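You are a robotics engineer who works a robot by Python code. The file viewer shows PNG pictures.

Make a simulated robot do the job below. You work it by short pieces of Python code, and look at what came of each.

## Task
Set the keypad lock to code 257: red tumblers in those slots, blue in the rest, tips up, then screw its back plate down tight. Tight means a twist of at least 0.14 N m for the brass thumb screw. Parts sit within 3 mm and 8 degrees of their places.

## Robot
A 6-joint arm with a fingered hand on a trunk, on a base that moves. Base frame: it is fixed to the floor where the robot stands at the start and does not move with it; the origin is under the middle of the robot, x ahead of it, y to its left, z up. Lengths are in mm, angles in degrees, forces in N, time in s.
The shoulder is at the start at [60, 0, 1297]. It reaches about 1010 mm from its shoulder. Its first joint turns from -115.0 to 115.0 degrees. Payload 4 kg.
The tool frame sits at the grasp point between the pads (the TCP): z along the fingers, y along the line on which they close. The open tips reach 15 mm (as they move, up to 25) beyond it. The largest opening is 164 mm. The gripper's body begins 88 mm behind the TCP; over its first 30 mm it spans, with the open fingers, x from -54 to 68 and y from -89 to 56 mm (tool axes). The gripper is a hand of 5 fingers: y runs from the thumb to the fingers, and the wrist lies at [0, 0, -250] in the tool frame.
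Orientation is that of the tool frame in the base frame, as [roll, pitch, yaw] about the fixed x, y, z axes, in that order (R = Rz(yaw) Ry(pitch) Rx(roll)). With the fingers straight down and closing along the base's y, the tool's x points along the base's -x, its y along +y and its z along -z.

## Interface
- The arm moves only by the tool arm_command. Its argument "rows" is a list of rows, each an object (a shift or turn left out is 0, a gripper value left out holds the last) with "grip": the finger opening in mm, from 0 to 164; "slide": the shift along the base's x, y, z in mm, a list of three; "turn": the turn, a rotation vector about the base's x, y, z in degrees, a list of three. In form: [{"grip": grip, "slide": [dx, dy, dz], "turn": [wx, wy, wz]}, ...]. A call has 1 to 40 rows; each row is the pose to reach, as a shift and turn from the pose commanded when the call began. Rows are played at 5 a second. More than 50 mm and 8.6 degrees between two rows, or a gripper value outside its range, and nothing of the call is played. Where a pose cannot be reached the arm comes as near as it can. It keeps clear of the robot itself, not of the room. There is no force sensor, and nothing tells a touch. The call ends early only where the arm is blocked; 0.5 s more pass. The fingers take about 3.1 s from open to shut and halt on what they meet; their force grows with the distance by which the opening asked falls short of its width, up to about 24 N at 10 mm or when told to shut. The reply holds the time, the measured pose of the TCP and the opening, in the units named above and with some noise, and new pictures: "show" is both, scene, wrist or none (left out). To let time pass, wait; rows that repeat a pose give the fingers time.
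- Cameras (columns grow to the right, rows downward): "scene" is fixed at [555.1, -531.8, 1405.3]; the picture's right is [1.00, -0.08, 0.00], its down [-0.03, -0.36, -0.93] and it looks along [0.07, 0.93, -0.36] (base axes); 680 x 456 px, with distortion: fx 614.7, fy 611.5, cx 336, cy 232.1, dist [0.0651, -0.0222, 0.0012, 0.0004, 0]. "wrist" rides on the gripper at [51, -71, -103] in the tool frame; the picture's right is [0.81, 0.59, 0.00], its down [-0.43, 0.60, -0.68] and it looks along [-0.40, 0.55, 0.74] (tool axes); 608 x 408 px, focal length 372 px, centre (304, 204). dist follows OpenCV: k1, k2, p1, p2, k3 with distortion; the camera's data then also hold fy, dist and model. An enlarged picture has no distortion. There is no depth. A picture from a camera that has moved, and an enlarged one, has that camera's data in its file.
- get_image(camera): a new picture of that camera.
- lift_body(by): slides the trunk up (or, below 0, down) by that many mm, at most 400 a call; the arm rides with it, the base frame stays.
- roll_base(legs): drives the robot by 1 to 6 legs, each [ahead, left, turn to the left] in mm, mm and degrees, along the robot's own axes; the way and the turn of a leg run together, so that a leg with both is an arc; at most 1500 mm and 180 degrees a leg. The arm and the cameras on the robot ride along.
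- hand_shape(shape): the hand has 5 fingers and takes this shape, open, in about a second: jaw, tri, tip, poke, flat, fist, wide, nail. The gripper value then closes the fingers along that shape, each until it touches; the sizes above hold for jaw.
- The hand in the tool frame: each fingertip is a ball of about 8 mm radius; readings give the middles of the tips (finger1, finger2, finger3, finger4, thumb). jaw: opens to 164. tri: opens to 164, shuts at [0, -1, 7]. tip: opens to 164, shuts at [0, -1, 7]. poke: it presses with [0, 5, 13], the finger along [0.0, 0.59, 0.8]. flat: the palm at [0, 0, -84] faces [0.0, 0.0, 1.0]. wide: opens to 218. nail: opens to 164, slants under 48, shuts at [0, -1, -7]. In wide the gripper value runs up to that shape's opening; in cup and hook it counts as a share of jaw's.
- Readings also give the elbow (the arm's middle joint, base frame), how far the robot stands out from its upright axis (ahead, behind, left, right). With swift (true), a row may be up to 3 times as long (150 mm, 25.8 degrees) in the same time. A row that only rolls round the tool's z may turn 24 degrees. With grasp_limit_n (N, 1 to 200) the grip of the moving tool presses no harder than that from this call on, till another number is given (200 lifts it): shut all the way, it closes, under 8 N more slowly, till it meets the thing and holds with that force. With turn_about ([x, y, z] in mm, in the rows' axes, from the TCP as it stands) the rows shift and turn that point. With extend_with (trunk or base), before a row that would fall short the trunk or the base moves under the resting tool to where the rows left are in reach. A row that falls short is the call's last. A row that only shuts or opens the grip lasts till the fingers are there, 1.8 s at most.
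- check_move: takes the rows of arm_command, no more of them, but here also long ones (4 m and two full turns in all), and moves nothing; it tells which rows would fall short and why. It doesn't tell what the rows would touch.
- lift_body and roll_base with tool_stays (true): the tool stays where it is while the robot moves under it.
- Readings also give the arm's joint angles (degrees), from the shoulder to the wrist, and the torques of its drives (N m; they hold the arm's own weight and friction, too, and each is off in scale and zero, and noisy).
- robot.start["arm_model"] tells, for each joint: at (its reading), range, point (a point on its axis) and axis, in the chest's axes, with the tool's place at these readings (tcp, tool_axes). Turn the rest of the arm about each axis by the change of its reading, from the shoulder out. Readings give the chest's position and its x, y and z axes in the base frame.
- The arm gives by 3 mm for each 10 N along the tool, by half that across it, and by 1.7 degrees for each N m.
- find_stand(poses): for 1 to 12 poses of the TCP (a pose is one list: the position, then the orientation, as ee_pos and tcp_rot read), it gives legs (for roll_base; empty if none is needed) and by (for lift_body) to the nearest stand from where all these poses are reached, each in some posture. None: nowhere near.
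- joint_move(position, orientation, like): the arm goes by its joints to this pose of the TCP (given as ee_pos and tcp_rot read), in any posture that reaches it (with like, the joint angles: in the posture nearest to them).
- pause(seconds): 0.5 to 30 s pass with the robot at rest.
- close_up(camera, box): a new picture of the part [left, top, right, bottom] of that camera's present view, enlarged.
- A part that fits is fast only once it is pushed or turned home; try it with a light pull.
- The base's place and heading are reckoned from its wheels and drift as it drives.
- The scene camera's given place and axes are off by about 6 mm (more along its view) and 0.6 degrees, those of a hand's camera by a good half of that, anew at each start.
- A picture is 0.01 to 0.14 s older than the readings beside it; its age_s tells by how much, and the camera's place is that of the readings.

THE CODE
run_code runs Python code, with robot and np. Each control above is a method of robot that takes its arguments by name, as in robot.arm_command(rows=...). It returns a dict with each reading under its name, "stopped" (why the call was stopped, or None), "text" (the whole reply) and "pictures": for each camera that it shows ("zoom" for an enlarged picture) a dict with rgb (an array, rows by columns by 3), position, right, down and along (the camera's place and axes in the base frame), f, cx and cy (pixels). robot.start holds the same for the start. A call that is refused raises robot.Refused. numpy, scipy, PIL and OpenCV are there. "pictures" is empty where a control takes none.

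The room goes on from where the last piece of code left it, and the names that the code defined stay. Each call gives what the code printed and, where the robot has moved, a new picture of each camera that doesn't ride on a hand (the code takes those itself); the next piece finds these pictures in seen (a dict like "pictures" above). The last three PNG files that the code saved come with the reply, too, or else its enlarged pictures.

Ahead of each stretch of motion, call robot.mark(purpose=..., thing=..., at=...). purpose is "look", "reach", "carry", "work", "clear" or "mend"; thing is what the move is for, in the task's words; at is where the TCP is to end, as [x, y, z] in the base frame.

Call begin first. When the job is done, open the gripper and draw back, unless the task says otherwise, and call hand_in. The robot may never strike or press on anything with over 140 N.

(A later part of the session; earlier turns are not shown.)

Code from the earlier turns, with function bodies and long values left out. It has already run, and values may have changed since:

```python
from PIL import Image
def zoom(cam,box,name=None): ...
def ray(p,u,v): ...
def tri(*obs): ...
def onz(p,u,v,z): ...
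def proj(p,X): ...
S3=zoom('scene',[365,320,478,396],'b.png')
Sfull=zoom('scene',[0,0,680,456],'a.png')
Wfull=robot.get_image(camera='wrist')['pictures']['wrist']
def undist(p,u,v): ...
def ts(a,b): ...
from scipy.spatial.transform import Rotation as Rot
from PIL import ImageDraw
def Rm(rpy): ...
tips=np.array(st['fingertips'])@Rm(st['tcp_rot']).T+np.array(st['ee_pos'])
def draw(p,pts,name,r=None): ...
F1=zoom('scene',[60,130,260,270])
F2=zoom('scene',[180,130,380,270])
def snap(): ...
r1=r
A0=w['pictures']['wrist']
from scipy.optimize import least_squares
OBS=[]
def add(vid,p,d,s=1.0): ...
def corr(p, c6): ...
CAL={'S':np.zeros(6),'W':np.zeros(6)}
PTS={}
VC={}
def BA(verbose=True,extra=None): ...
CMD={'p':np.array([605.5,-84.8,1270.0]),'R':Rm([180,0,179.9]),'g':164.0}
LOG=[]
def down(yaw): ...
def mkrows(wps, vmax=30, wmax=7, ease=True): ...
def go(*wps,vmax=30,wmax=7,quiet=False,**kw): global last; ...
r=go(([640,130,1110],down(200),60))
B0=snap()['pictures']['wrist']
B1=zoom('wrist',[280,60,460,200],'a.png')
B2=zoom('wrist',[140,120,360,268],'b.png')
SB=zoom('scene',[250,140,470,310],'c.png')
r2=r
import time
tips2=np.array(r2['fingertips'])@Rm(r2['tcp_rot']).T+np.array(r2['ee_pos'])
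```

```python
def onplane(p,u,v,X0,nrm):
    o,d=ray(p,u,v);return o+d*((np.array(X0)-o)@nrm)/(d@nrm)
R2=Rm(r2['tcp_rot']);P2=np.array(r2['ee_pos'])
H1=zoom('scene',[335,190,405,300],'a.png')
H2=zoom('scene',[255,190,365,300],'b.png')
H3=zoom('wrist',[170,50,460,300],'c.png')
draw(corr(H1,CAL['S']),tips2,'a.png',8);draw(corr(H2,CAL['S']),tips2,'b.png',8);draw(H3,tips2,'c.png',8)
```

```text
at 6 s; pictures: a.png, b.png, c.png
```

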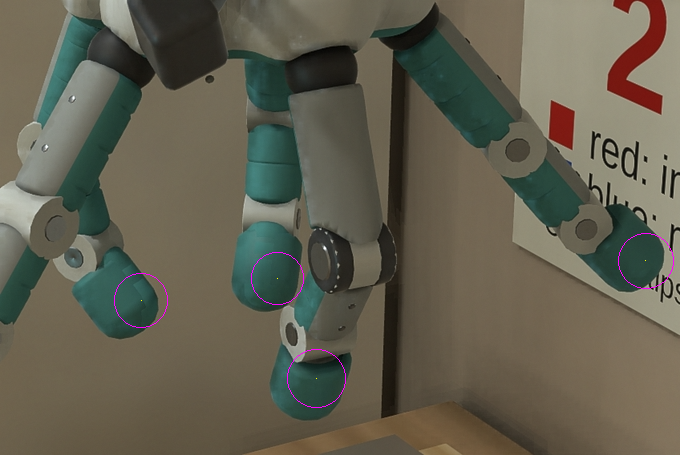

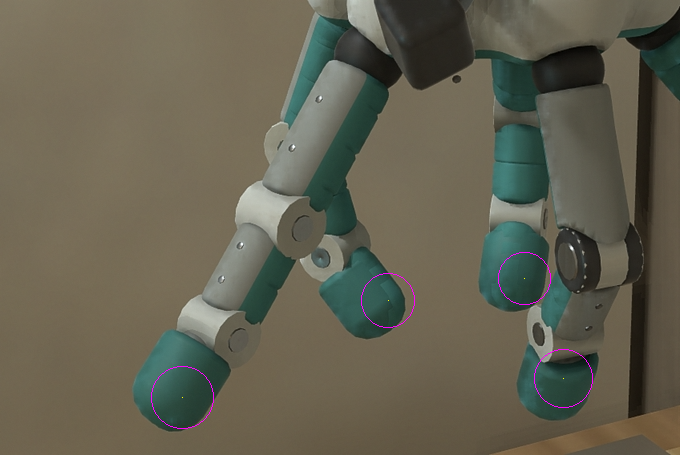

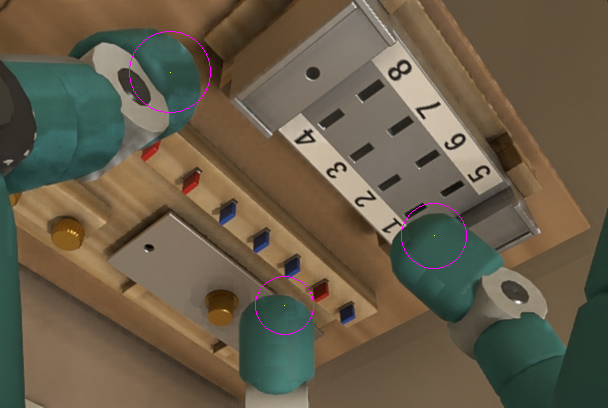

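```python
c=corr(H1,CAL['S'])
off=np.array([8,-8])  # rough shift between drawn and seen tips
for n,uv in [('base',(322,68)),('mid',(354,258)),('dist',(316,338)),('tip',(310,385))]:
    X=onplane(c,uv[0]+6,uv[1]-3,P2,R2[:,0]);print('thumb',n,R2.T@(X-P2))
for n,uv in [('base',(410,27)),('mid',(522,147)),('dist',(590,226)),('tip',(630,255))]:
    nr=R2@np.array([.309,-.951,0]);X=onplane(c,uv[0]+8,uv[1],P2,nr);q=R2.T@(X-P2);print('f4',n,q,np.hypot(*q[:2]))
NN=np.array([.911,.412,0]);TT=np.array([-.412,.911,0])
def nt(X): return np.array([X@NN,X@TT,X[2]])
# poster's left edge: planes from scene and wrist views
def eplane(p,a,b):
    o,d1=ray(p,*a);o,d2=ray(p,*b);n=np.cross(d1,d2);return o,n/np.linalg.norm(n)
e1=eplane(corr(Sfull,CAL['S']),(531,211),(424,421));e2=eplane(corr(A0,CAL['W']),(240,356),(301,143))
for zz in (900,950,1000,1050,1100,1160):
    X=np.linalg.solve([e1[1],e2[1],[0,0,1]],[e1[0]@e1[1],e2[0]@e2[1],zz]);print(X,nt(X))
for n in PTS: print(n,nt(PTS[n]))
```

```text
thumb base [ -0.   -41.16 -85.75]
thumb mid [  0.   -61.74 -39.21]
thumb dist [ -0.   -41.52  -7.67]
thumb tip [ -0.   -38.65   7.85]
f4 base [-42.73 -13.88 -82.93] 44.931890837303555
f4 mid [-75.13 -24.41 -45.76] 78.99916130442257
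f4 dist [-95.69 -31.09 -20.37] 100.61541249711975
f4 tip [-107.73  -35.    -10.65] 113.26914131538439
[730.73  96.23 900.  ] [ 705.34 -213.4   900.  ]
[756.22 107.57 950.  ] [ 733.23 -213.57  950.  ]
[ 781.7   118.91 1000.  ] [ 761.12 -213.73 1000.  ]
[ 807.19  130.25 1050.  ] [ 789.01 -213.9  1050.  ]
[ 832.68  141.6  1100.  ] [ 816.91 -214.07 1100.  ]
[ 863.26  155.21 1160.  ] [ 850.37 -214.27 1160.  ]
candle [ 630.38 -253.66  980.07]
hf [640.86  27.6  961.84]
hn [ 640.9  -106.25  962.96]
knob [805.38   1.57 934.1 ]
pf [808.09  70.9  917.96]
pn [808.08 -62.58 918.53]
postTL [ 851.74 -212.19 1162.5 ]
s1 [652.12  -2.08 949.72]
s2 [652.19 -27.41 950.14]
s3 [652.37 -52.02 949.72]
s4 [652.04 -77.25 950.61]
s5 [629.36  -2.1  949.69]
s6 [629.35 -27.34 950.01]
s7 [629.27 -52.34 950.09]
s8 [629.55 -76.76 949.81]
scA [ 824.81 -108.33  935.95]
scB [ 824.03 -152.56  936.62]
sgBL [908.91  97.69 985.57]
sgTR [ 905.62 -172.7  1177.65]
shelfC [892.63 118.81 905.  ]
shelfN [586.74 129.66 894.47]
t0 [743.67  62.38 933.29]
t1 [743.22  32.07 933.96]
t2 [744.14   3.83 933.08]
t3 [743.65 -26.5  933.56]
t4 [744.16 -55.48 933.19]
t5 [745.15 -84.2  932.56]
t6 [ 744.06 -115.16  933.85]
t7 [ 744.8  -144.31  933.7 ]
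at 6 s; pictures: none, as the robot has not moved
```

```python
CMD['p']=np.array([637.0,130.0,1110.0]);CMD['R']=down(199.8)
robot.mark(purpose='reach',thing='blue tumbler',at=[738,175,937])
r=robot.hand_shape(shape='jaw');CMD['g']=164.0
print(r['ee_pos'],r['tcp_rot'],r['grip_width'])
YAW=204.3
r=go(([728,172,1010],down(YAW),18),vmax=10)
print(r['text'])
r3=r
C0=snap()['pictures']['wrist'];Image.fromarray(C0['rgb']).save('a.png')
def tooloff(p,r):
    return Rm(r['tcp_rot']).T@(p['position']-np.array(r['ee_pos']))
print(tooloff(C0,r), CMD['R'].T@(C0['position']-CMD['p']))
SCz=zoom('scene',[350,230,490,390],'b.png')
```

```text
[636.6, 129.2, 1108.9] [-179.9, 0.0, -160.3] 158.5
t 10.1 pos [729.8, 171.8, 1008.1] err [ 1.8 -0.2 -1.9] rot err [-0.13  0.05  0.1 ] grip 21.9
t: 10.1
ee_pos: [729.8, 171.8, 1008.1]
tcp_rot: [-179.9, -0.1, -155.6]
grip_width: 21.9
shape: jaw
fingertips: [[16.4, -4.6, 6.3], [9.8, 14.0, 6.9], [-10.5, 14.2, 5.8], [-15.7, -4.9, 5.8], [-0.2, -16.6, 6.3]]
joint angles: [-16.7, 46.2, 0.0, 87.8, -0.2, 46.0, -97.8]
joint torques: [0.08, -22.81, 0.2, -6.95, -0.1, -0.05, 0.12]
elbow: [423.2, 80.5, 1512.5]
joints allow a turn about the tool's z of: [270.0, -70.0]
trunk travel left (down, up): [-825.0, 165.0]
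robot x, y, heading: [93.1, 1.8, -0.1]
stands out: [699.0, 317.0, 308.0, 308.0]
chest position: [95.6, 1.9, 1295.7]
chest axes: [[1.0, -0.002, -0.0021], [0.002, 1.0, -0.0016], [0.0021, 0.0016, 1.0]]
[  52.65  -69.38 -102.89] [  50.8   -70.22 -101.2 ]
at 10 s; pictures: scene, a.png, b.png
```

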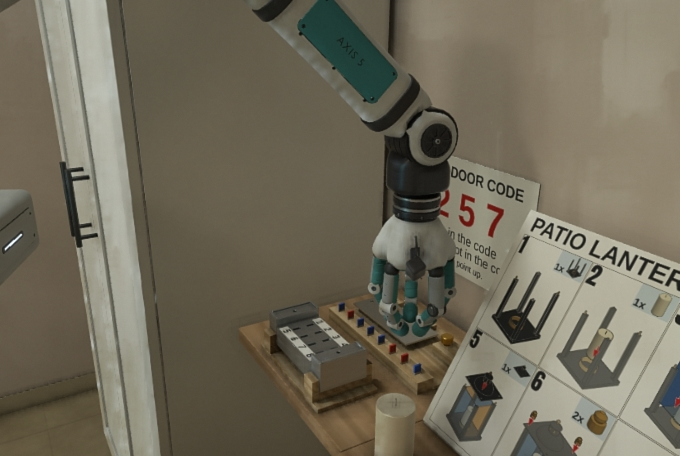

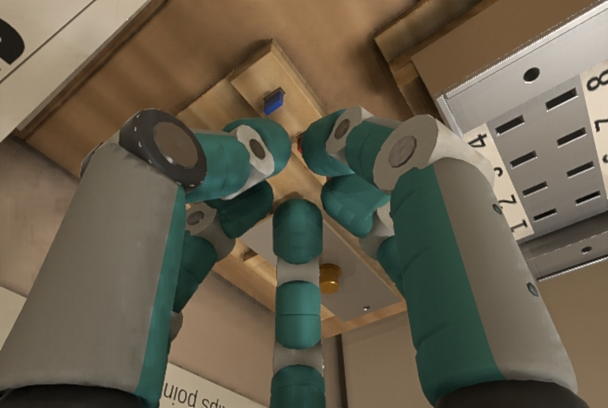

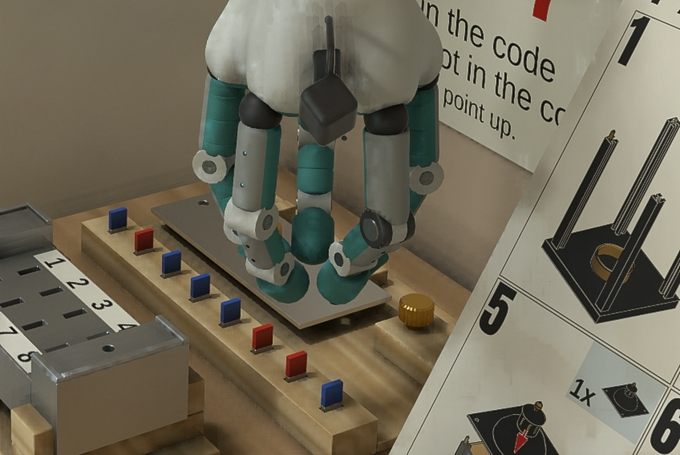

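```python
C1=zoom('wrist',[220,30,340,130],'a.png')
C2=zoom('wrist',[420,40,608,280],'b.png')
C3=zoom('wrist',[200,100,400,330],'c.png')
for n in ['t7']: print(n,proj(corr(C1,CAL['W']),PTS[n]))
for n in ['hn','hf','s1','s2','s3','s4','s5','s6','s7','s8']: print(n,proj(corr(C2,CAL['W']),PTS[n]))
for n in ['pf','knob']: print(n,proj(corr(C3,CAL['W']),PTS[n]))
tips3=np.array(r3['fingertips'])@Rm(r3['tcp_rot']).T+np.array(r3['ee_pos'])
draw(C3,tips3,'c.png',8)
```

```text
t7 [273.38 329.26]
hn [481.45  64.12]
hf [573.58 362.08]
s1 [503.35 302.48]
s2 [486.06 258.32]
s3 [465.2  207.65]
s4 [444.45 149.43]
s5 [576.51 273.56]
s6 [563.9  225.14]
s7 [549.32 169.19]
s8 [530.6  105.75]
pf [423.24 373.12]
knob [356.52 334.57]
at 10 s; pictures: a.png, b.png, c.png
```

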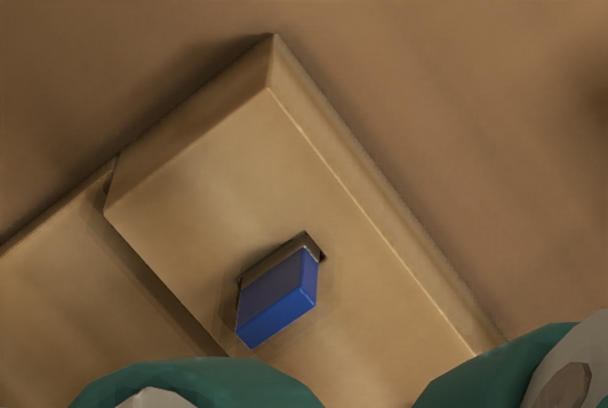

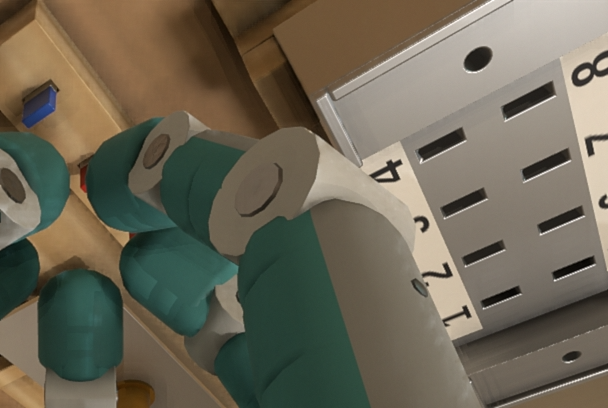

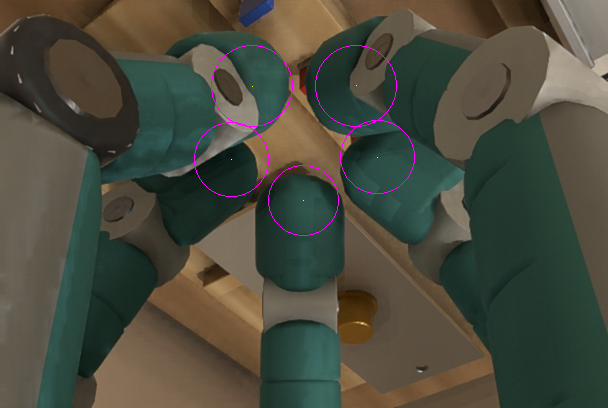

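```python
add('w3',C1,{'t7':(275.5,318)},2)
add('w3',C2,{'hn':(478.5,59.5),'hf':(571.5,356.5),'s1':(501,297),'s2':(483.5,254),'s3':(464,203),'s4':(441.5,145),'s5':(574,268),'s6':(561.5,220),'s7':(546.5,164),'s8':(529,100)})
add('w3',C3,{'pf':(421.5,369)},1.5)
# nominal mount in the tool frame
VR={'w0':(robot.start,Wfull),'w1':(r1,A0),'w2':(r2,B0),'w3':(r3,C0)}
Bs=[];Os=[]
for k,(rr,p) in VR.items():
    R=Rm(rr['tcp_rot']);Os.append(tooloff(p,rr));Bs.append(R.T@np.array([p['right'],p['down'],p['along']]).T)
    print(k,Os[-1],np.degrees(Rot.from_matrix(Bs[-1]@Bs[0].T).as_rotvec()))
MO=np.mean(Os,0);MB=Rot.from_matrix(Bs).mean().as_matrix();print(MO,MB)
def toolcam(p):
    q=dict(p);q['position']=MO;q['right'],q['down'],q['along']=MB.T;return q
ft3=np.array(r3['fingertips']);ft2=np.array(r2['fingertips']);ft0=np.array(robot.start['fingertips'])
draw(toolcam(C3),ft3,'a.png',8);draw(toolcam(H3),ft2,'b.png',8)
SC3=zoom('scene',[365,275,465,350]);draw(corr(SC3,CAL['S']),tips3,'c.png',8)
```

```text
w0 [  51.   -69.8 -104.4] [ 0.  0. -0.]
w1 [  51.78  -70.87 -101.68] [-0.08 -0.01  0.08]
w2 [  50.59  -69.7  -105.08] [ 0.   -0.08 -0.1 ]
w3 [  52.65  -69.38 -102.89] [ 0.09 -0.05  0.1 ]
[  51.51  -69.94 -103.51] [[ 0.81 -0.43 -0.4 ]
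 [ 0.59  0.6   0.55]
 [-0.   -0.68  0.74]]
at 10 s; pictures: a.png, b.png, c.png
```

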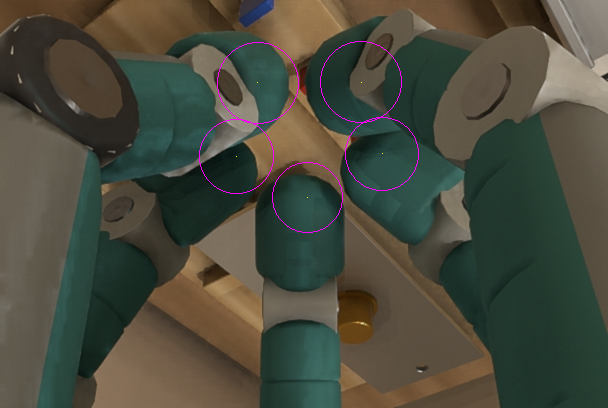

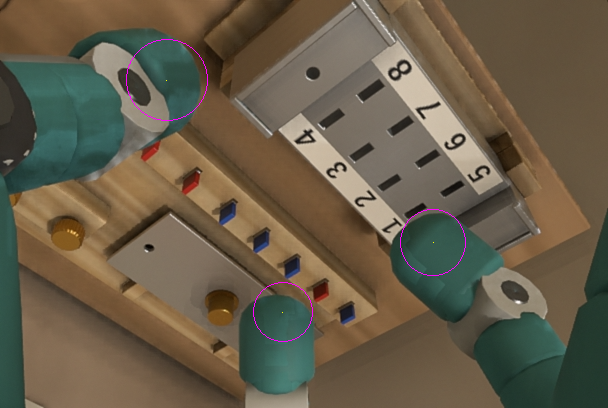

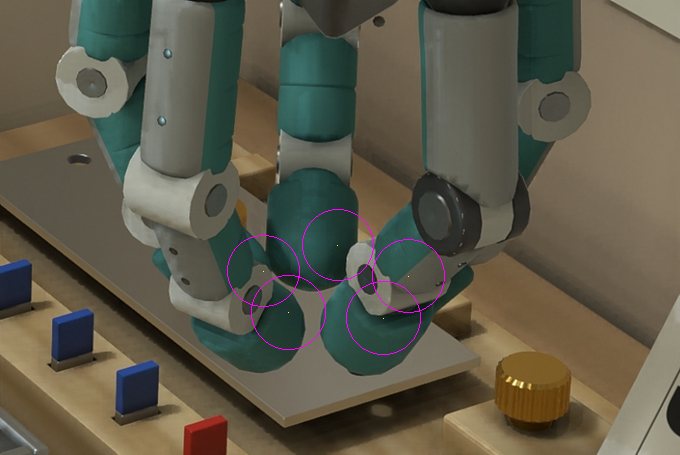

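```python
def fuse(p,r):
    # camera pose from the mean of both noisy readings
    R=Rm(r['tcp_rot']);q=dict(p)
    B=Rot.from_matrix([R@MB,np.array([p['right'],p['down'],p['along']]).T]).mean().as_matrix()
    q['position']=0.5*(np.array(p['position'])+np.array(r['ee_pos'])+R@MO);q['right'],q['down'],q['along']=B.T
    return q
memo={}
def fz(vid,p):
    if vid=='S': return p
    if id(p) not in memo: memo[id(p)]=(p,fuse(p,VR[vid][0]))
    return memo[id(p)][1]
KS=[(F1,tips[4],492,368,5,True),(F1,tips[1],355,148,5,True),(F2,tips[2],368,141,5,True),(SC3,tips3[2],313,255,5,False),(SC3,tips3[4],361,330,6,False),(SC3,tips3[0],267,324,6,False),(H2,tips2[2],515,282,5,False)]
KW=[(toolcam(C3),ft3[2],300.5,208,2.5),(toolcam(C3),ft3[4],251,90,4),(toolcam(C3),ft3[0],350,91,4),(toolcam(C3),ft3[1],378,162,4),(toolcam(C3),ft3[3],225,165,4),(toolcam(H3),ft2[2],277,324,2.5),(toolcam(Wfull),ft0[2],299.5,311,1.5)]
def BA(verbose=True,extra=None):
    names=sorted({o[2] for o in OBS if len({q[0] for q in OBS if q[2]==o[2]})>1})
    vids=sorted({o[0] for o in OBS if o[0]!='S'})
    X0=[PTS[n] if n in PTS else tri(*[(corr(fz(o[0],o[1]),CAL['S' if o[0]=='S' else 'W']),o[3],o[4]) for o in OBS if o[2]==n])[0] for n in names]
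    x0=np.r_[CAL['S'],CAL['W'],np.zeros(3),np.zeros(6*len(vids)),np.ravel(X0)]
    ob=[o for o in OBS if o[2] in names]
    def f(x,ret=False):
        cs,cw,bo=x[:6],x[6:12],x[12:15];vc={v:x[15+6*i:21+6*i] for i,v in enumerate(vids)}
        P=dict(zip(names,x[15+6*len(vids):].reshape(-1,3)))
        Rb=Rot.from_euler('z',bo[2],degrees=True).as_matrix();tb=np.array([bo[0],bo[1],0])
        res=[cs/np.array([4,4,8,.45,.45,.45]),cw/np.array([2.5,2.5,4,.3,.3,.3]),bo/np.array([3,3,.3])]
        for v in vids: res.append(vc[v]/np.array([.7,.7,.7,.07,.07,.07]))
        cache={};rr=[]
        for vid,p,n,u,v,s in ob:
            if id(p) not in cache: cache[id(p)]=corr(fz(vid,p),cs if vid=='S' else cw+vc[vid])
            X=P[n] if vid!='w0' else Rb.T@(P[n]-tb)
            rr.append((proj(cache[id(p)],X)-[u,v])/s)
        k=[(proj(corr(p,cs),Rb@X+tb if pre else X)-[u,v])/s for p,X,u,v,s,pre in KS]+[(proj(corr(p,cw),X)-[u,v])/s for p,X,u,v,s in KW]
        if extra: res.append(extra(P))
        if ret: return P,vc,rr,k,bo
        return np.concatenate(res+rr+k)
    sol=least_squares(f,x0,loss='soft_l1',f_scale=2)
    P,vc,rr,k,bo=f(sol.x,True);PTS.update(P);VC.update(vc);CAL['S']=sol.x[:6];CAL['W']=sol.x[6:12]
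    if verbose:
        print('cost',sol.cost,CAL,bo);print(vc);print(np.array(k).T)
        for o,e in zip(ob,rr):
            if np.linalg.norm(e)>2.5: print('  big',o[0],o[2],e*o[5])
        for n in names: print(n,P[n],nt(P[n]))
BA()
```

```text
cost 39.78410831247385 {'S': array([  5.36,   0.37, -10.09,   0.32,   0.82,  -0.41]), 'W': array([ 0.86, -2.65,  2.49, -0.16,  0.32, -0.06])} [ 2.2   0.82 -0.05]
{'w0': array([ 0.09, -0.  , -0.38, -0.03, -0.02, -0.02]), 'w1': array([ 0.57, -0.28,  0.49,  0.02,  0.06,  0.03]), 'w2': array([-0.13, -0.21,  0.1 ,  0.01, -0.01, -0.03]), 'w3': array([ 0.06,  0.33, -0.31, -0.01,  0.  ,  0.02])}
[[ 0.33 -0.45 -1.    0.5  -0.04 -0.13 -0.8  -0.2  -0.6   1.03 -0.57  0.5
  -0.33 -0.42]
 [ 0.7   0.05  0.66 -0.45 -0.69 -0.72  0.33 -0.21  0.56  0.3   0.46  0.25
  -1.13 -0.1 ]]
  big w1 shelfN [4.35 2.37]
  big S shelfC [ 4.15 -1.22]
candle [683.71  26.95 982.32] [ 633.97 -257.14  982.32]
hf [577.31 288.52 963.36] [644.8   24.99 963.36]
hn [632.73 166.51 964.37] [ 645.02 -109.    964.37]
knob [738.5  332.74 936.16] [809.86  -1.14 936.16]
pf [712.76 398.34 919.17] [813.44  69.23 919.17]
pn [767.46 275.2  920.7 ] [812.54 -65.49 920.7 ]
postTL [ 867.28  155.37 1166.4 ] [ 854.11 -215.78 1166.4 ]
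s1 [599.96 266.31 951.07] [656.28  -4.58 951.07]
s2 [610.52 243.34 951.47] [656.44 -29.85 951.47]
s3 [620.77 220.56 951.43] [656.39 -54.82 951.43]
s4 [631.03 197.78 951.78] [656.35 -79.8  951.78]
s5 [579.14 256.79 951.05] [633.39  -4.67 951.05]
s6 [589.56 233.71 951.44] [633.38 -29.98 951.44]
s7 [599.83 210.9  951.43] [633.34 -55.   951.43]
s8 [610.15 188.4  951.53] [633.47 -79.76 951.53]
scA [801.49 240.19 938.34] [ 829.12 -111.4   938.34]
scB [821.3  201.98 935.86] [ 831.42 -154.37  935.86]
sgBL [793.09 462.84 988.33] [913.2   94.89 988.33]
sgTR [ 900.02  213.5  1181.84] [ 907.88 -176.31 1181.84]
shelfC [769.9  476.24 906.91] [897.59 116.65 906.91]
shelfN [485.86 360.19 895.07] [591.02 127.96 895.07]
t0 [657.14 363.24 934.79] [748.31  60.17 934.79]
t1 [669.2  335.13 935.65] [747.72  29.6  935.65]
t2 [681.68 309.54 934.94] [748.54   1.14 934.94]
t3 [693.71 281.49 935.57] [747.94 -29.37 935.57]
t4 [706.11 255.15 935.3 ] [748.39 -58.48 935.3 ]
t5 [718.84 229.28 934.76] [749.33 -87.29 934.76]
t6 [730.59 200.37 936.26] [ 748.12 -118.47  936.26]
t7 [743.22 174.24 936.07] [ 748.86 -147.47  936.07]
at 10 s; pictures: none, as the robot has not moved
```

```python
def wc(vid,p): return corr(fz(vid,p),CAL['W']+VC.get(vid,np.zeros(6)))
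def sc(p): return corr(p,CAL['S'])
c=wc('w3',C1)
for uv in [(236,331),(301,287),(315,304),(250,349)]: print('top',nt(onz(c,*uv,936)))
X=onz(c,301,287,936)
for n,uv in [('blue end',(304,247)),('rack',(306,236))]: print(n,nt(onplane(c,*uv,X,TT)))
c=sc(S3)
for n,uv in [('tl',(297,274)),('tr',(338,263)),('bl',(297,319)),('br',(337,306)),('metal',(299,329))]: print(n,nt(onplane(c,*uv,PTS['t7']-TT*1.9,TT)))
c=wc('w3',C2)
for n,uv in [('s8',(502,103)),('s8',(552,79)),('s8',(556,97)),('s8',(507,120)),('s4',(417,149)),('s4',(462,126)),('s4',(467,142)),('s4',(422,165))]: print(n,nt(onz(c,*uv,951.5)))
for n,uv in [('inner top edge',(560,57)),('inner top',(402,141)),('end lip',(333,99)),('end lip',(500,0))]: print(n,nt(onz(c,*uv,964.3)))
for n,uv in [('far block foot',(470,345)),('far block foot',(600,290))]: print(n,nt(onz(c,*uv,951.2)))
c=wc('w2',B1)
for n,uv in [('inner top edge',(265,78)),('inner top',(100,204))]: print(n,nt(onz(c,*uv,964.3)))
C4=zoom('wrist',[480,55,600,165],'a.png')
C5=zoom('wrist',[500,170,608,290],'b.png')
```

```text
top [ 753.99 -148.92  936.  ]
top [ 743.68 -148.83  936.  ]
top [ 743.69 -146.03  936.  ]
top [ 754.18 -145.95  936.  ]
blue end [ 743.82 -148.83  924.97]
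rack [ 743.65 -148.83  922.02]
tl [ 741.79 -149.37  936.77]
tr [ 753.52 -149.37  936.08]
bl [ 742.66 -149.37  924.37]
br [ 754.13 -149.37  924.24]
metal [ 743.44 -149.37  921.4 ]
s8 [639.53 -83.19 951.5 ]
s8 [627.34 -82.78 951.5 ]
s8 [627.4  -76.57 951.5 ]
s8 [639.55 -76.98 951.5 ]
s4 [662.36 -82.24 951.5 ]
s4 [650.07 -82.33 951.5 ]
s4 [650.24 -76.26 951.5 ]
s4 [662.78 -76.01 951.5 ]
inner top edge [629.36 -98.32 964.3 ]
inner top [666.48 -97.62 964.3 ]
end lip [ 676.59 -119.34  964.3 ]
end lip [ 637.86 -120.4   964.3 ]
far block foot [671.41  15.07 951.2 ]
far block foot [627.75  11.55 951.2 ]
inner top edge [622.02 -97.64 964.3 ]
inner top [674.52 -96.94 964.3 ]
at 10 s; pictures: a.png, b.png
```

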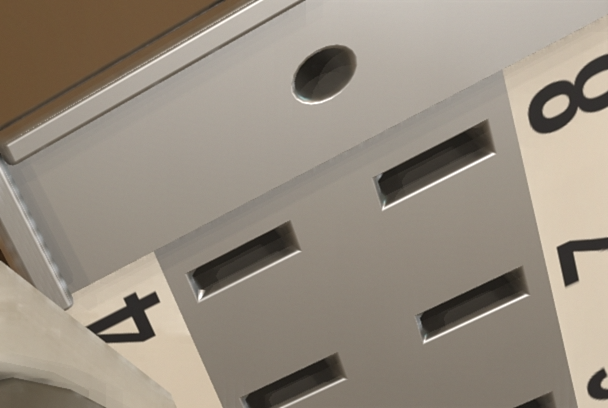

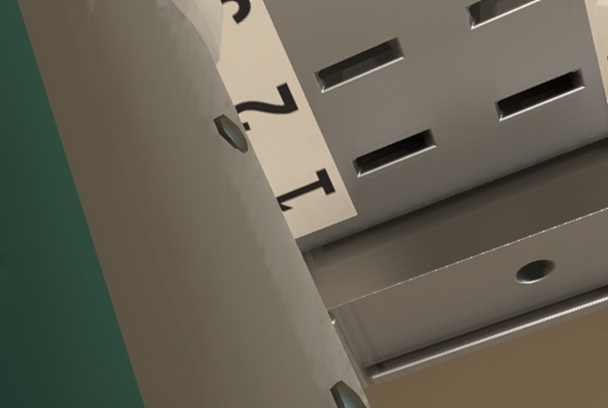

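```python
CMD['p']=CMD['p']+np.array([1.3,-0.1,-2.1])
def W(n,t,z): return NN*n+TT*t+np.array([0,0,z])
def look(name='a.png',box=(214,110,394,290)):
    p=zoom('wrist',list(box),name);return p
def est(r,p):
    # fused estimate of the tool pose
    q=fuse(p,r);B=np.array([q['right'],q['down'],q['along']]).T;R=B@MB.T
    return q['position']-R@MO,R
def szoom(X,name='b.png',half=38):
    u,v=proj(sc(Sfull),X);return zoom('scene',[int(u-half*1.5),int(v-half),int(u+half*1.5),int(v+half)],name)
r=go((W(748.8,-147.5,965),None,None,20),(W(748.8,-147.5,940),None,None,9))
D1=look();D2=szoom(W(748.8,-147.5,940))
print(r['fingertips'],nt(est(r,D1)[0]))
```

```text
t 11.7 pos [743.0, 171.8, 941.4] err [ 0.07 -2.33  1.4 ] rot err [-0.13  0.05  0.1 ] grip 18.4
[[16.4, -4.6, 6.3], [9.8, 13.6, 5.8], [-10.7, 14.0, 7.8], [-15.7, -4.9, 5.8], [-0.2, -16.6, 6.3]] [ 747.81 -149.55  941.66]
at 12 s; pictures: scene, a.png, b.png
```

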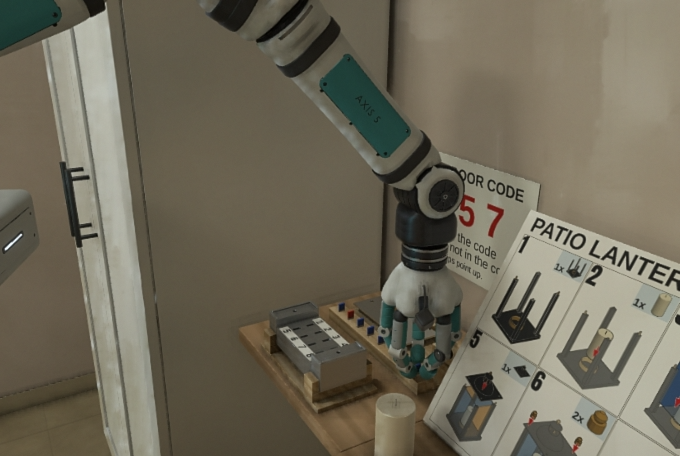

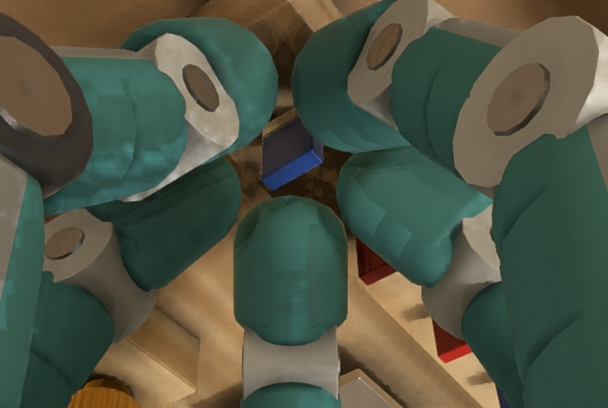

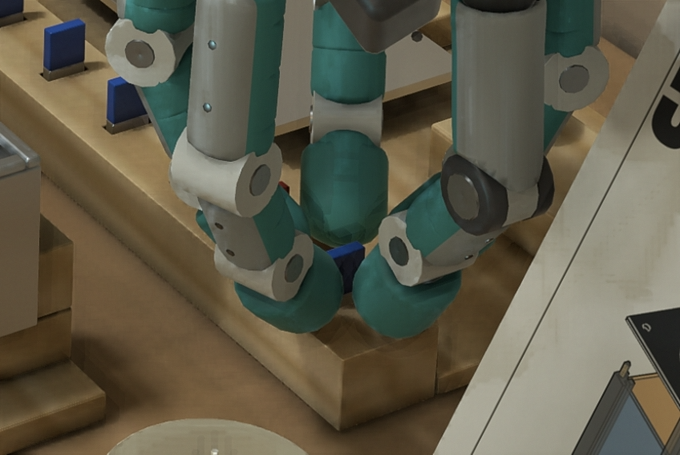

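```python
def tc(p): return corr(toolcam(p),CAL['W'])
D1b=zoom('wrist',[259,160,349,220],'a.png')
print(D1b['position'],D1['position'],nt(D1b['position']-CMD['R']@MO))
for zt in (3,4,5,6,7):
    q=[onz(tc(D1),*uv,zt) for uv in [(262,179),(311,149),(323,160),(273,191)]]
    print(zt,np.mean(q,0),np.linalg.norm(q[1]-q[0]),np.linalg.norm(q[2]-q[3]),np.degrees(np.arctan2(*(q[1]-q[0]+q[2]-q[3])[[1,0]])))
Pe,Re=est(r,D1)
tp=np.array(r['fingertips'])@Re.T+Pe
draw(sc(D2),list(tp),'b.png',8)
print(proj(sc(D2),PTS['t7']))
```

```text
[ 725.2   87.4 1045.7] [ 725.2   87.4 1045.7] [ 748.21 -149.27  942.19]
3 [ 1.03 -0.86  3.  ] 9.90873005296591 10.28702075976691 -2.647294850018438
4 [ 0.53 -0.19  4.  ] 10.005037896933716 10.38700539805349 -2.647294850018445
5 [0.03 0.48 5.  ] 10.101345740901518 10.486990036340078 -2.6472948500184907
6 [-0.46  1.15  6.  ] 10.197653584869325 10.586974674626658 -2.6472948500184574
7 [-0.96  1.82  7.  ] 10.293961428837125 10.686959312913244 -2.647294850018425
[343.41 246.45]
at 12 s; pictures: a.png, b.png
```

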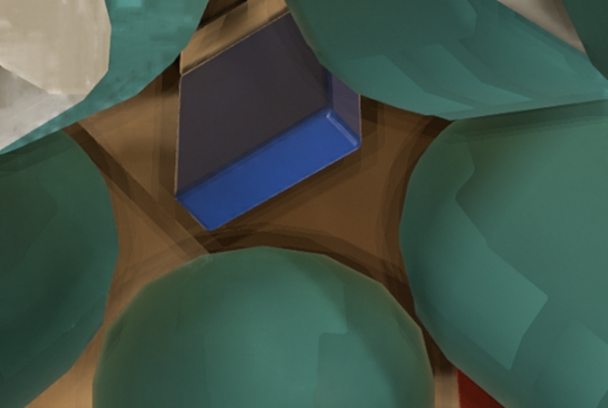

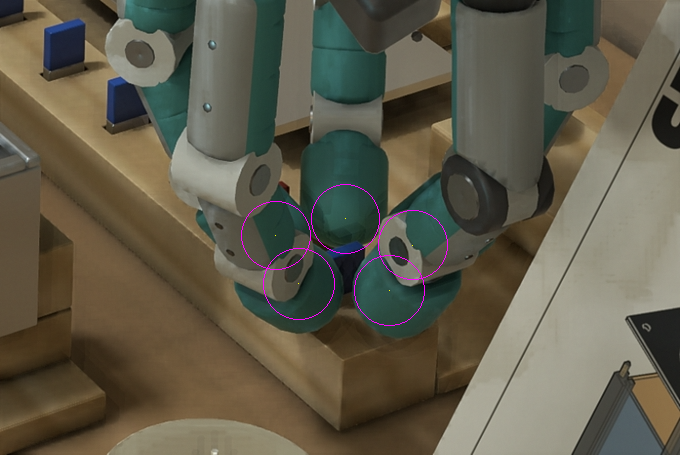

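```python
r=go((CMD['p']+W(0.3,1.0,-2.2),None,None),(None,None,0),grasp_limit_n=8)
E1=zoom('wrist',[259,150,349,210],'a.png');E2=szoom(W(748.8,-147.5,940))
print(r['fingertips'],nt(est(r,E1)[0]))
```

```text
t 13.2 pos [742.5, 173.8, 938.8] err [-0.29 -1.37  1.  ] rot err [-0.13  0.05  0.1 ] grip 1.2
[[10.4, -2.0, 8.0], [6.3, 7.1, 7.2], [-5.9, 6.2, 7.8], [-10.7, -2.9, 6.9], [0.0, -9.5, 6.8]] [ 748.12 -147.54  938.8 ]
at 13 s; pictures: scene, a.png, b.png
```

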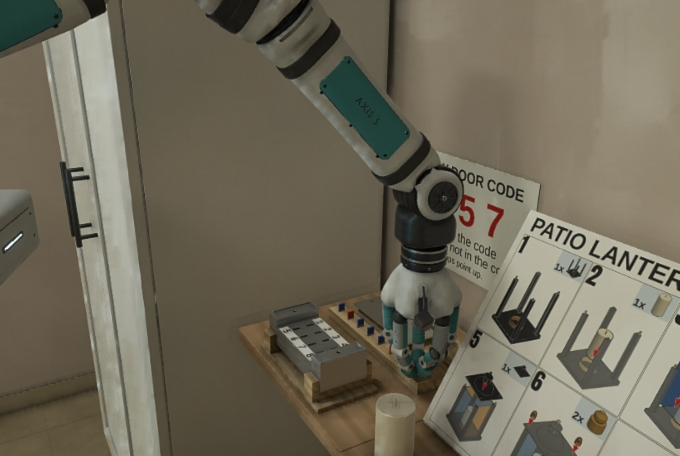

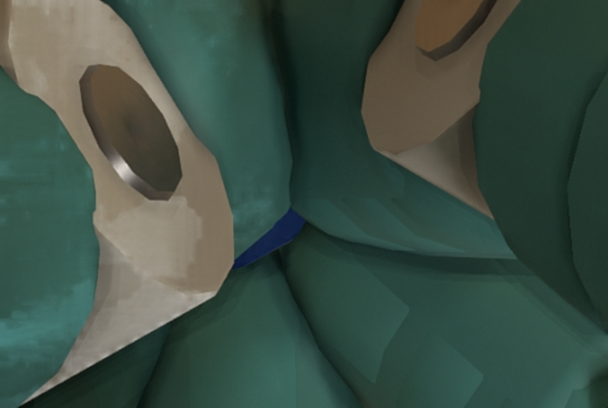

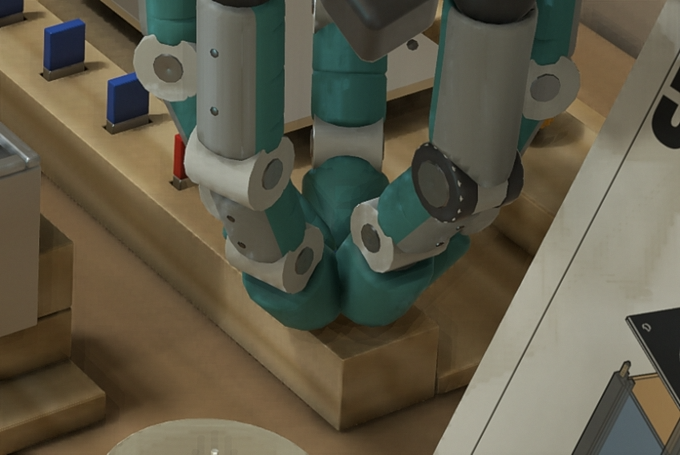

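```python
robot.mark(purpose='carry',thing='blue tumbler to slot 1',at=[600,266,975])
r=go((CMD['p']+W(0,0,24),None,None,8),(CMD['p']+W(0,0,60),None,None,18))
E1=look();E2=szoom(CMD['p']+W(0,0,-20))
print(r['fingertips'],nt(est(r,E1)[0]))
```

```text
t 14.7 pos [742.6, 174.0, 1000.4] err [-0.19 -1.17  2.6 ] rot err [-0.18 -0.08  0.1 ] grip 1.1
[[11.4, -3.3, 7.3], [6.1, 5.6, 6.9], [-5.9, 6.2, 7.8], [-10.7, -2.9, 6.9], [0.0, -9.5, 6.8]] [ 747.87 -147.54 1000.5 ]
at 15 s; pictures: scene, a.png, b.png
```

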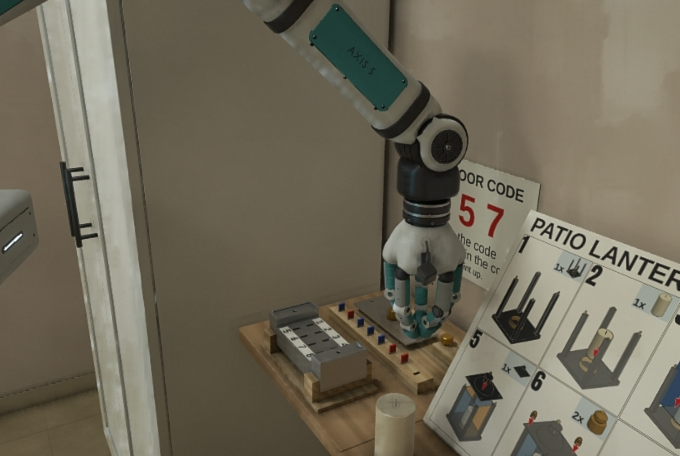

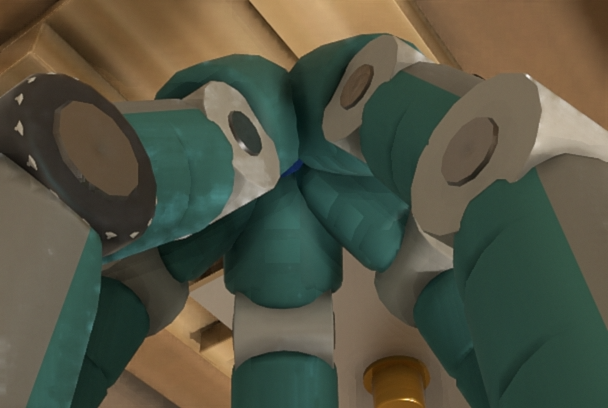

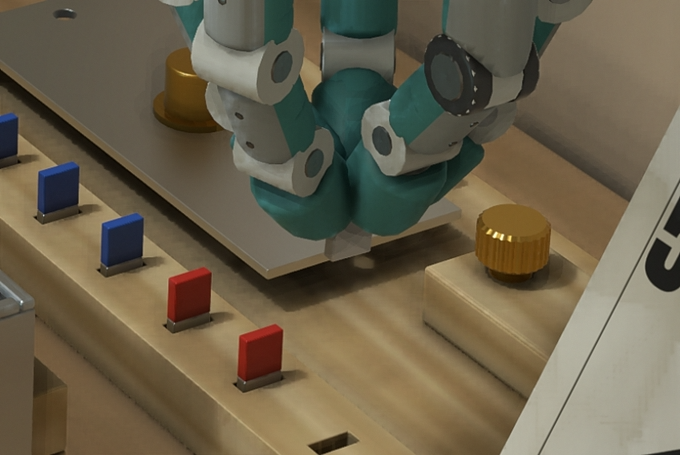

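```python
Pe,Re=est(r,E1)
E3=szoom(Pe+W(0,0,-22),'a.png',half=20)
im=Image.fromarray(E3['rgb']).crop((240,150,440,300)).resize((800,600),Image.LANCZOS);im.save('b.png')
for uv in [(329,262),(371,251)]:
    X=onplane(sc(E2),*uv,Pe-TT*1.5,TT);print(Re.T@(X-Pe))
print(E3['f'],E2['f'])
# empty rack slot
E4=szoom(W(748.8,-147.5,922),'c.png',half=20)
```

```text
[ 5.08 -1.42 28.08]
[-6.79 -1.44 28.6 ]
6988.3 3678.4
at 15 s; pictures: a.png, b.png, c.png
```

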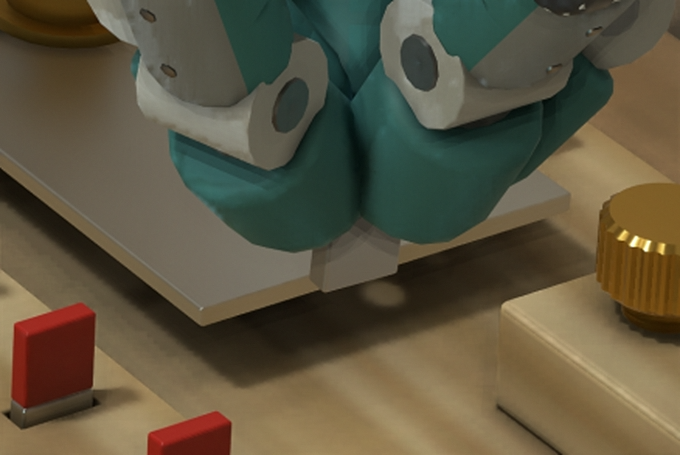

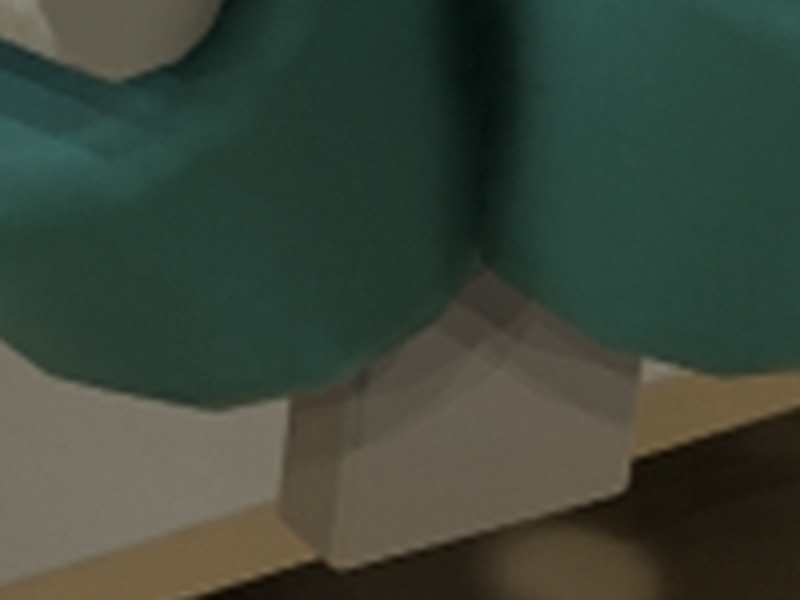

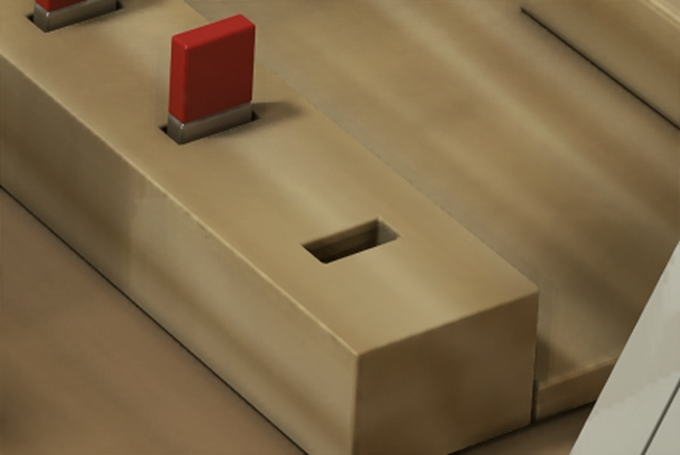

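```python
CMD['p']=CMD['p']+W(-1.1,-1.0,1.8)
r=go((W(668,-22,998),None,None,32),(W(656.3,-4.6,992),None,None,14),(W(656.3,-4.6,984),None,None,8))
G0=snap()['pictures']['wrist'];Image.fromarray(G0['rgb']).save('b.png')
Pe,Re=est(r,G0);print(nt(Pe))
G1=szoom(PTS['s1']+W(0,0,4),'a.png',half=20)
print(proj(sc(G1),PTS['s1']),proj(sc(G1),Pe+Re@[0,0,28.3]))
```

```text
t 16.7 pos [600.4, 266.0, 984.1] err [ 0.62 -0.2   0.1 ] rot err [-0.22  0.01  0.1 ] grip 2.1
[656.8   -4.88 984.42]
[342.23 259.46] [346.71 225.98]
at 17 s; pictures: scene, b.png, a.png
```

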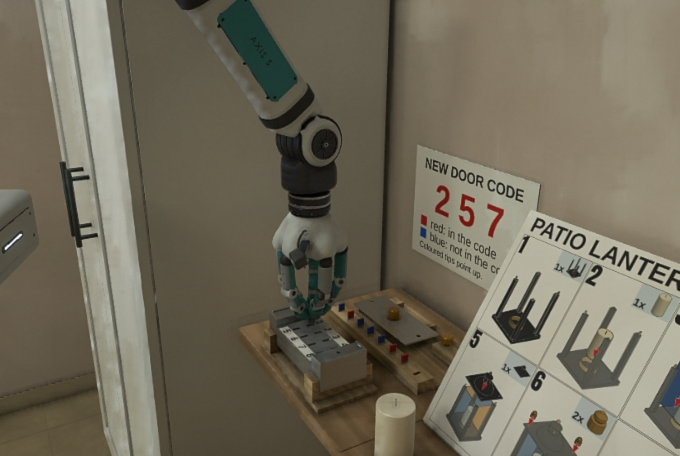

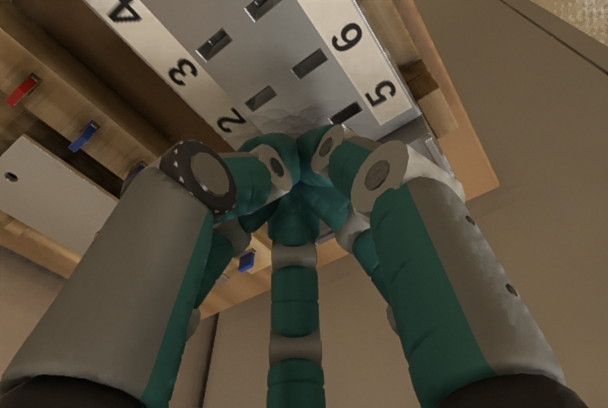

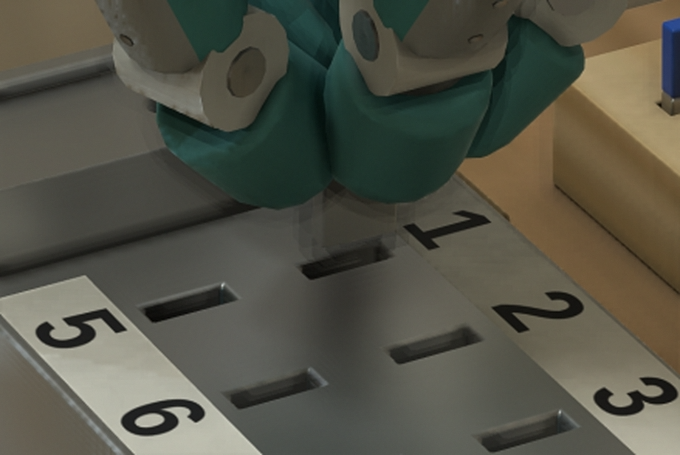

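```python
def enh(p,box,name,k=4,lo=2,hi=98,pts=None,segs=None,n=1):
    a=p['rgb'][box[1]:box[3],box[0]:box[2]].astype(float)
    g=a.mean(2);l,h=np.percentile(g,[lo,hi]);a=np.clip((a-l)/(h-l),0,1)*255
    im=Image.fromarray(a.astype(np.uint8)).resize(((box[2]-box[0])*k,(box[3]-box[1])*k),Image.BICUBIC)
    d=ImageDraw.Draw(im)
    f=lambda uv:((uv[0]-box[0]+.5)*k,(uv[1]-box[1]+.5)*k)
    for uv in pts or []:
        x,y=f(uv);d.ellipse([x-2,y-2,x+2,y+2],fill=(255,0,255))
    for a_,b_ in segs or []: d.line([f(a_),f(b_)],fill=(255,255,0))
    im.save(name);return im
enh(G1,(270,165,430,295),'a.png',5,5,97)
G2=zoom('wrist',[180,0,380,134],'b.png')
for n in ['s2','s3','s5','s6','s7']: print(n,proj(corr(fuse(G2,r),CAL['W']),PTS[n]))
```

```text
s2 [245.38 294.01]
s3 [104.1  128.24]
s5 [505.18 342.06]
s6 [394.15 186.87]
s7 [258.93  -3.99]
at 17 s; pictures: a.png, b.png
```

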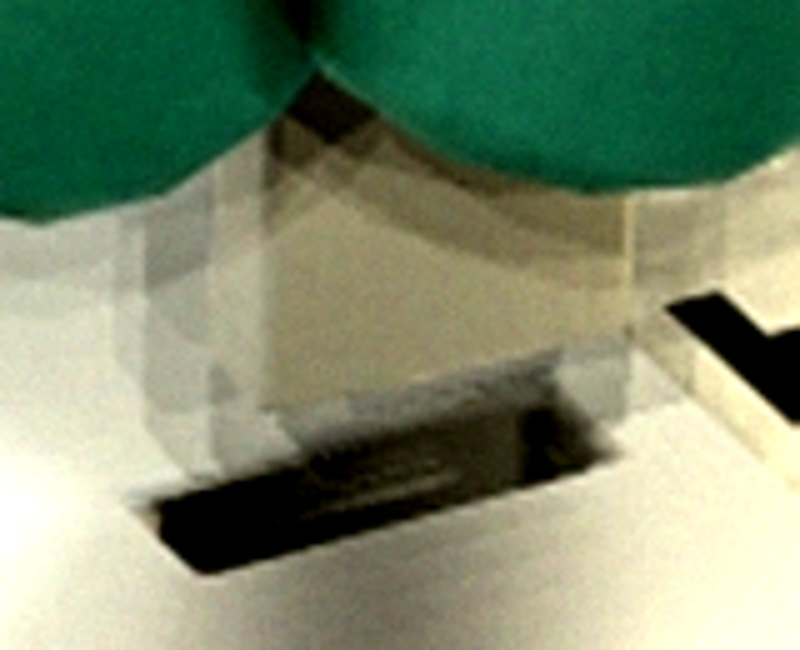

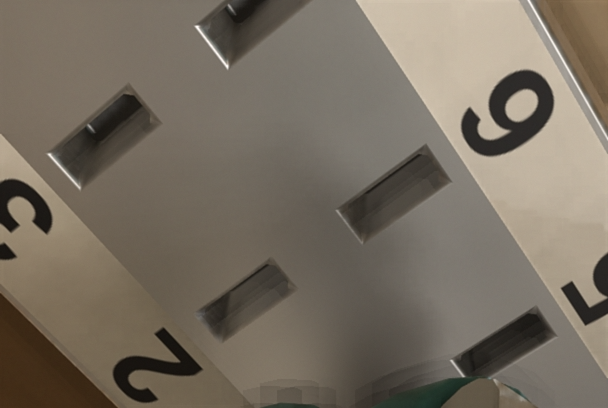

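```python
VR['w4']=(r,G0)
add('w4',G2,{'s2':(247,299.7),'s3':(104.7,136.7),'s6':(394,194.2)},1.0)
add('w4',G0,{'pn':(10.5,177)},1.0)
add('S',G1,{'s5':(188,302),'s6':(274,388),'s2':(435,345),'s3':(527,431)},1.5)
def rigid(P):
    # slots on a level grid
    o=[];e=P['s1']-P['s4']+P['s5']-P['s8'];e[2]=0;e/=6;f=(P['s1']+P['s2']+P['s3']+P['s4']-P['s5']-P['s6']-P['s7']-P['s8'])/4;f[2]=0
    c=np.mean([P['s%d'%i] for i in range(1,9)],0)
    for i in range(8): o.append((P['s%d'%(i+1)]-(c+e*(1.5-i%4)+f*(.5-i//4)))/.05)
    o.append([(e@f)/np.linalg.norm(e)/.05,(P['hf'][2]-P['hn'][2])/.05,(P['pf'][2]-P['pn'][2])/.1])
    o.append(((P['hf']+P['hn'])/2-c)[:2]/.1)
    o.append([(np.linalg.norm(P['hf']-P['hn'])-np.linalg.norm(P['pf']-P['pn']))/.1])
    T=np.array([P['t%d'%i] for i in range(8)]);i=np.arange(8)-3.5;d=(i@T)/(i@i);d[2]=0
    o.append(((T-T.mean(0)-np.outer(i,d))/.4).ravel())
    return np.concatenate(o)
BA(extra=rigid)
c=sc(G1)
for zz in (955.5,956.1,956.7):
    print(zz,[nt(onz(c,*uv,zz)) for uv in [(322.5,246.5),(395.9,229.9)]])
print('slot front',[nt(onz(c,*uv,PTS['s1'][2])) for uv in [(309.5,279.9),(394.5,255.5),(294.5,263.9)]])
c4=wc('w4',G0);B=np.array([c4['right'],c4['down'],c4['along']]).T
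t4=tc(G0);Bt=np.array([t4['right'],t4['down'],t4['along']]).T
Rt=B@Bt.T;print('tool',nt(c4['position']-Rt@t4['position']))
```

```text
cost 46.1028193064103 {'S': array([  5.24,   1.47, -11.35,   0.42,   0.84,  -0.23]), 'W': array([ 0.72, -2.76,  2.65, -0.21,  0.38,  0.06])} [ 2.12  1.21 -0.09]
{'w0': array([ 0.13, -0.11, -0.27, -0.02, -0.02, -0.02]), 'w1': array([ 0.53, -0.44,  0.48,  0.04,  0.05,  0.03]), 'w2': array([-0.16, -0.  ,  0.1 , -0.01, -0.01, -0.03]), 'w3': array([-0.07,  0.51, -0.1 , -0.03,  0.03,  0.  ]), 'w4': array([ 0.17, -0.1 , -0.28,  0.  , -0.01,  0.01])}
[[ 0.36 -0.45 -1.21  0.48 -0.03 -0.1  -0.91 -0.21 -0.66  1.01 -0.57  0.46
  -0.32 -0.36]
 [ 0.52  0.38  0.77 -0.51 -0.82 -0.79  0.44 -0.2   0.57  0.26  0.42  0.29
  -1.12 -0.11]]
  big w1 shelfN [4.39 2.4 ]
  big S shelfC [ 4.1  -1.23]
candle [683.59  27.55 981.52] [ 634.1  -256.54  981.52]
hf [577.39 288.71 964.04] [644.96  25.13 964.04]
hn [632.64 167.18 964.04] [ 645.21 -108.35  964.04]
knob [738.64 333.43 936.07] [810.27  -0.56 936.07]
pf [712.69 398.1  919.88] [813.28  69.04 919.88]
pn [767.8  276.5  919.88] [813.38 -64.44 919.88]
postTL [ 868.47  156.18 1165.56] [ 855.53 -215.53 1165.56]
s1 [600.02 266.79 951.38] [656.53  -4.16 951.38]
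s2 [610.35 244.06 951.37] [656.58 -29.13 951.37]
s3 [620.68 221.32 951.38] [656.62 -54.09 951.38]
s4 [630.99 198.59 951.38] [656.65 -79.05 951.38]
s5 [579.09 257.27 951.38] [633.54  -4.21 951.38]
s6 [589.41 234.53 951.38] [633.58 -29.18 951.38]
s7 [599.72 211.79 951.37] [633.6  -54.14 951.37]
s8 [610.04 189.08 951.38] [633.65 -79.09 951.38]
scA [801.73 240.93 937.75] [ 829.64 -110.82  937.75]
scB [821.42 202.57 935.3 ] [ 831.77 -153.88  935.3 ]
sgBL [793.69 463.89 988.24] [914.18  95.6  988.24]
sgTR [ 901.6   214.71 1180.99] [ 909.82 -175.86 1180.99]
shelfC [770.05 476.7  907.25] [897.92 117.01 907.25]
shelfN [485.77 360.83 895.83] [591.2  128.58 895.83]
t0 [657.08 363.64 935.2 ] [748.42  60.56 935.2 ]
t1 [669.35 336.66 935.17] [748.49  30.93 935.17]
t2 [681.63 309.82 935.22] [748.61   1.42 935.22]
t3 [693.89 282.76 935.1 ] [748.63 -28.29 935.1 ]
t4 [706.18 255.89 935.12] [748.76 -57.84 935.12]
t5 [718.57 229.1  935.18] [749.01 -87.34 935.18]
t6 [730.88 202.   935.14] [ 749.05 -117.1   935.14]
t7 [743.31 175.12 935.23] [ 749.3  -146.71  935.23]
955.5 [array([652.31,  -6.26, 955.5 ]), array([662.81,  -6.97, 955.5 ])]
956.1 [array([651.82,  -7.22, 956.1 ]), array([662.31,  -7.92, 956.1 ])]
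956.7 [array([651.34,  -8.17, 956.7 ]), array([661.81,  -8.88, 956.7 ])]
slot front [array([650.1 ,  -6.78, 951.38]), array([662.88,  -6.42, 951.38]), array([650.29,  -2.07, 951.38])]
tool [656.52  -5.   984.56]
at 17 s; pictures: none, as the robot has not moved
```

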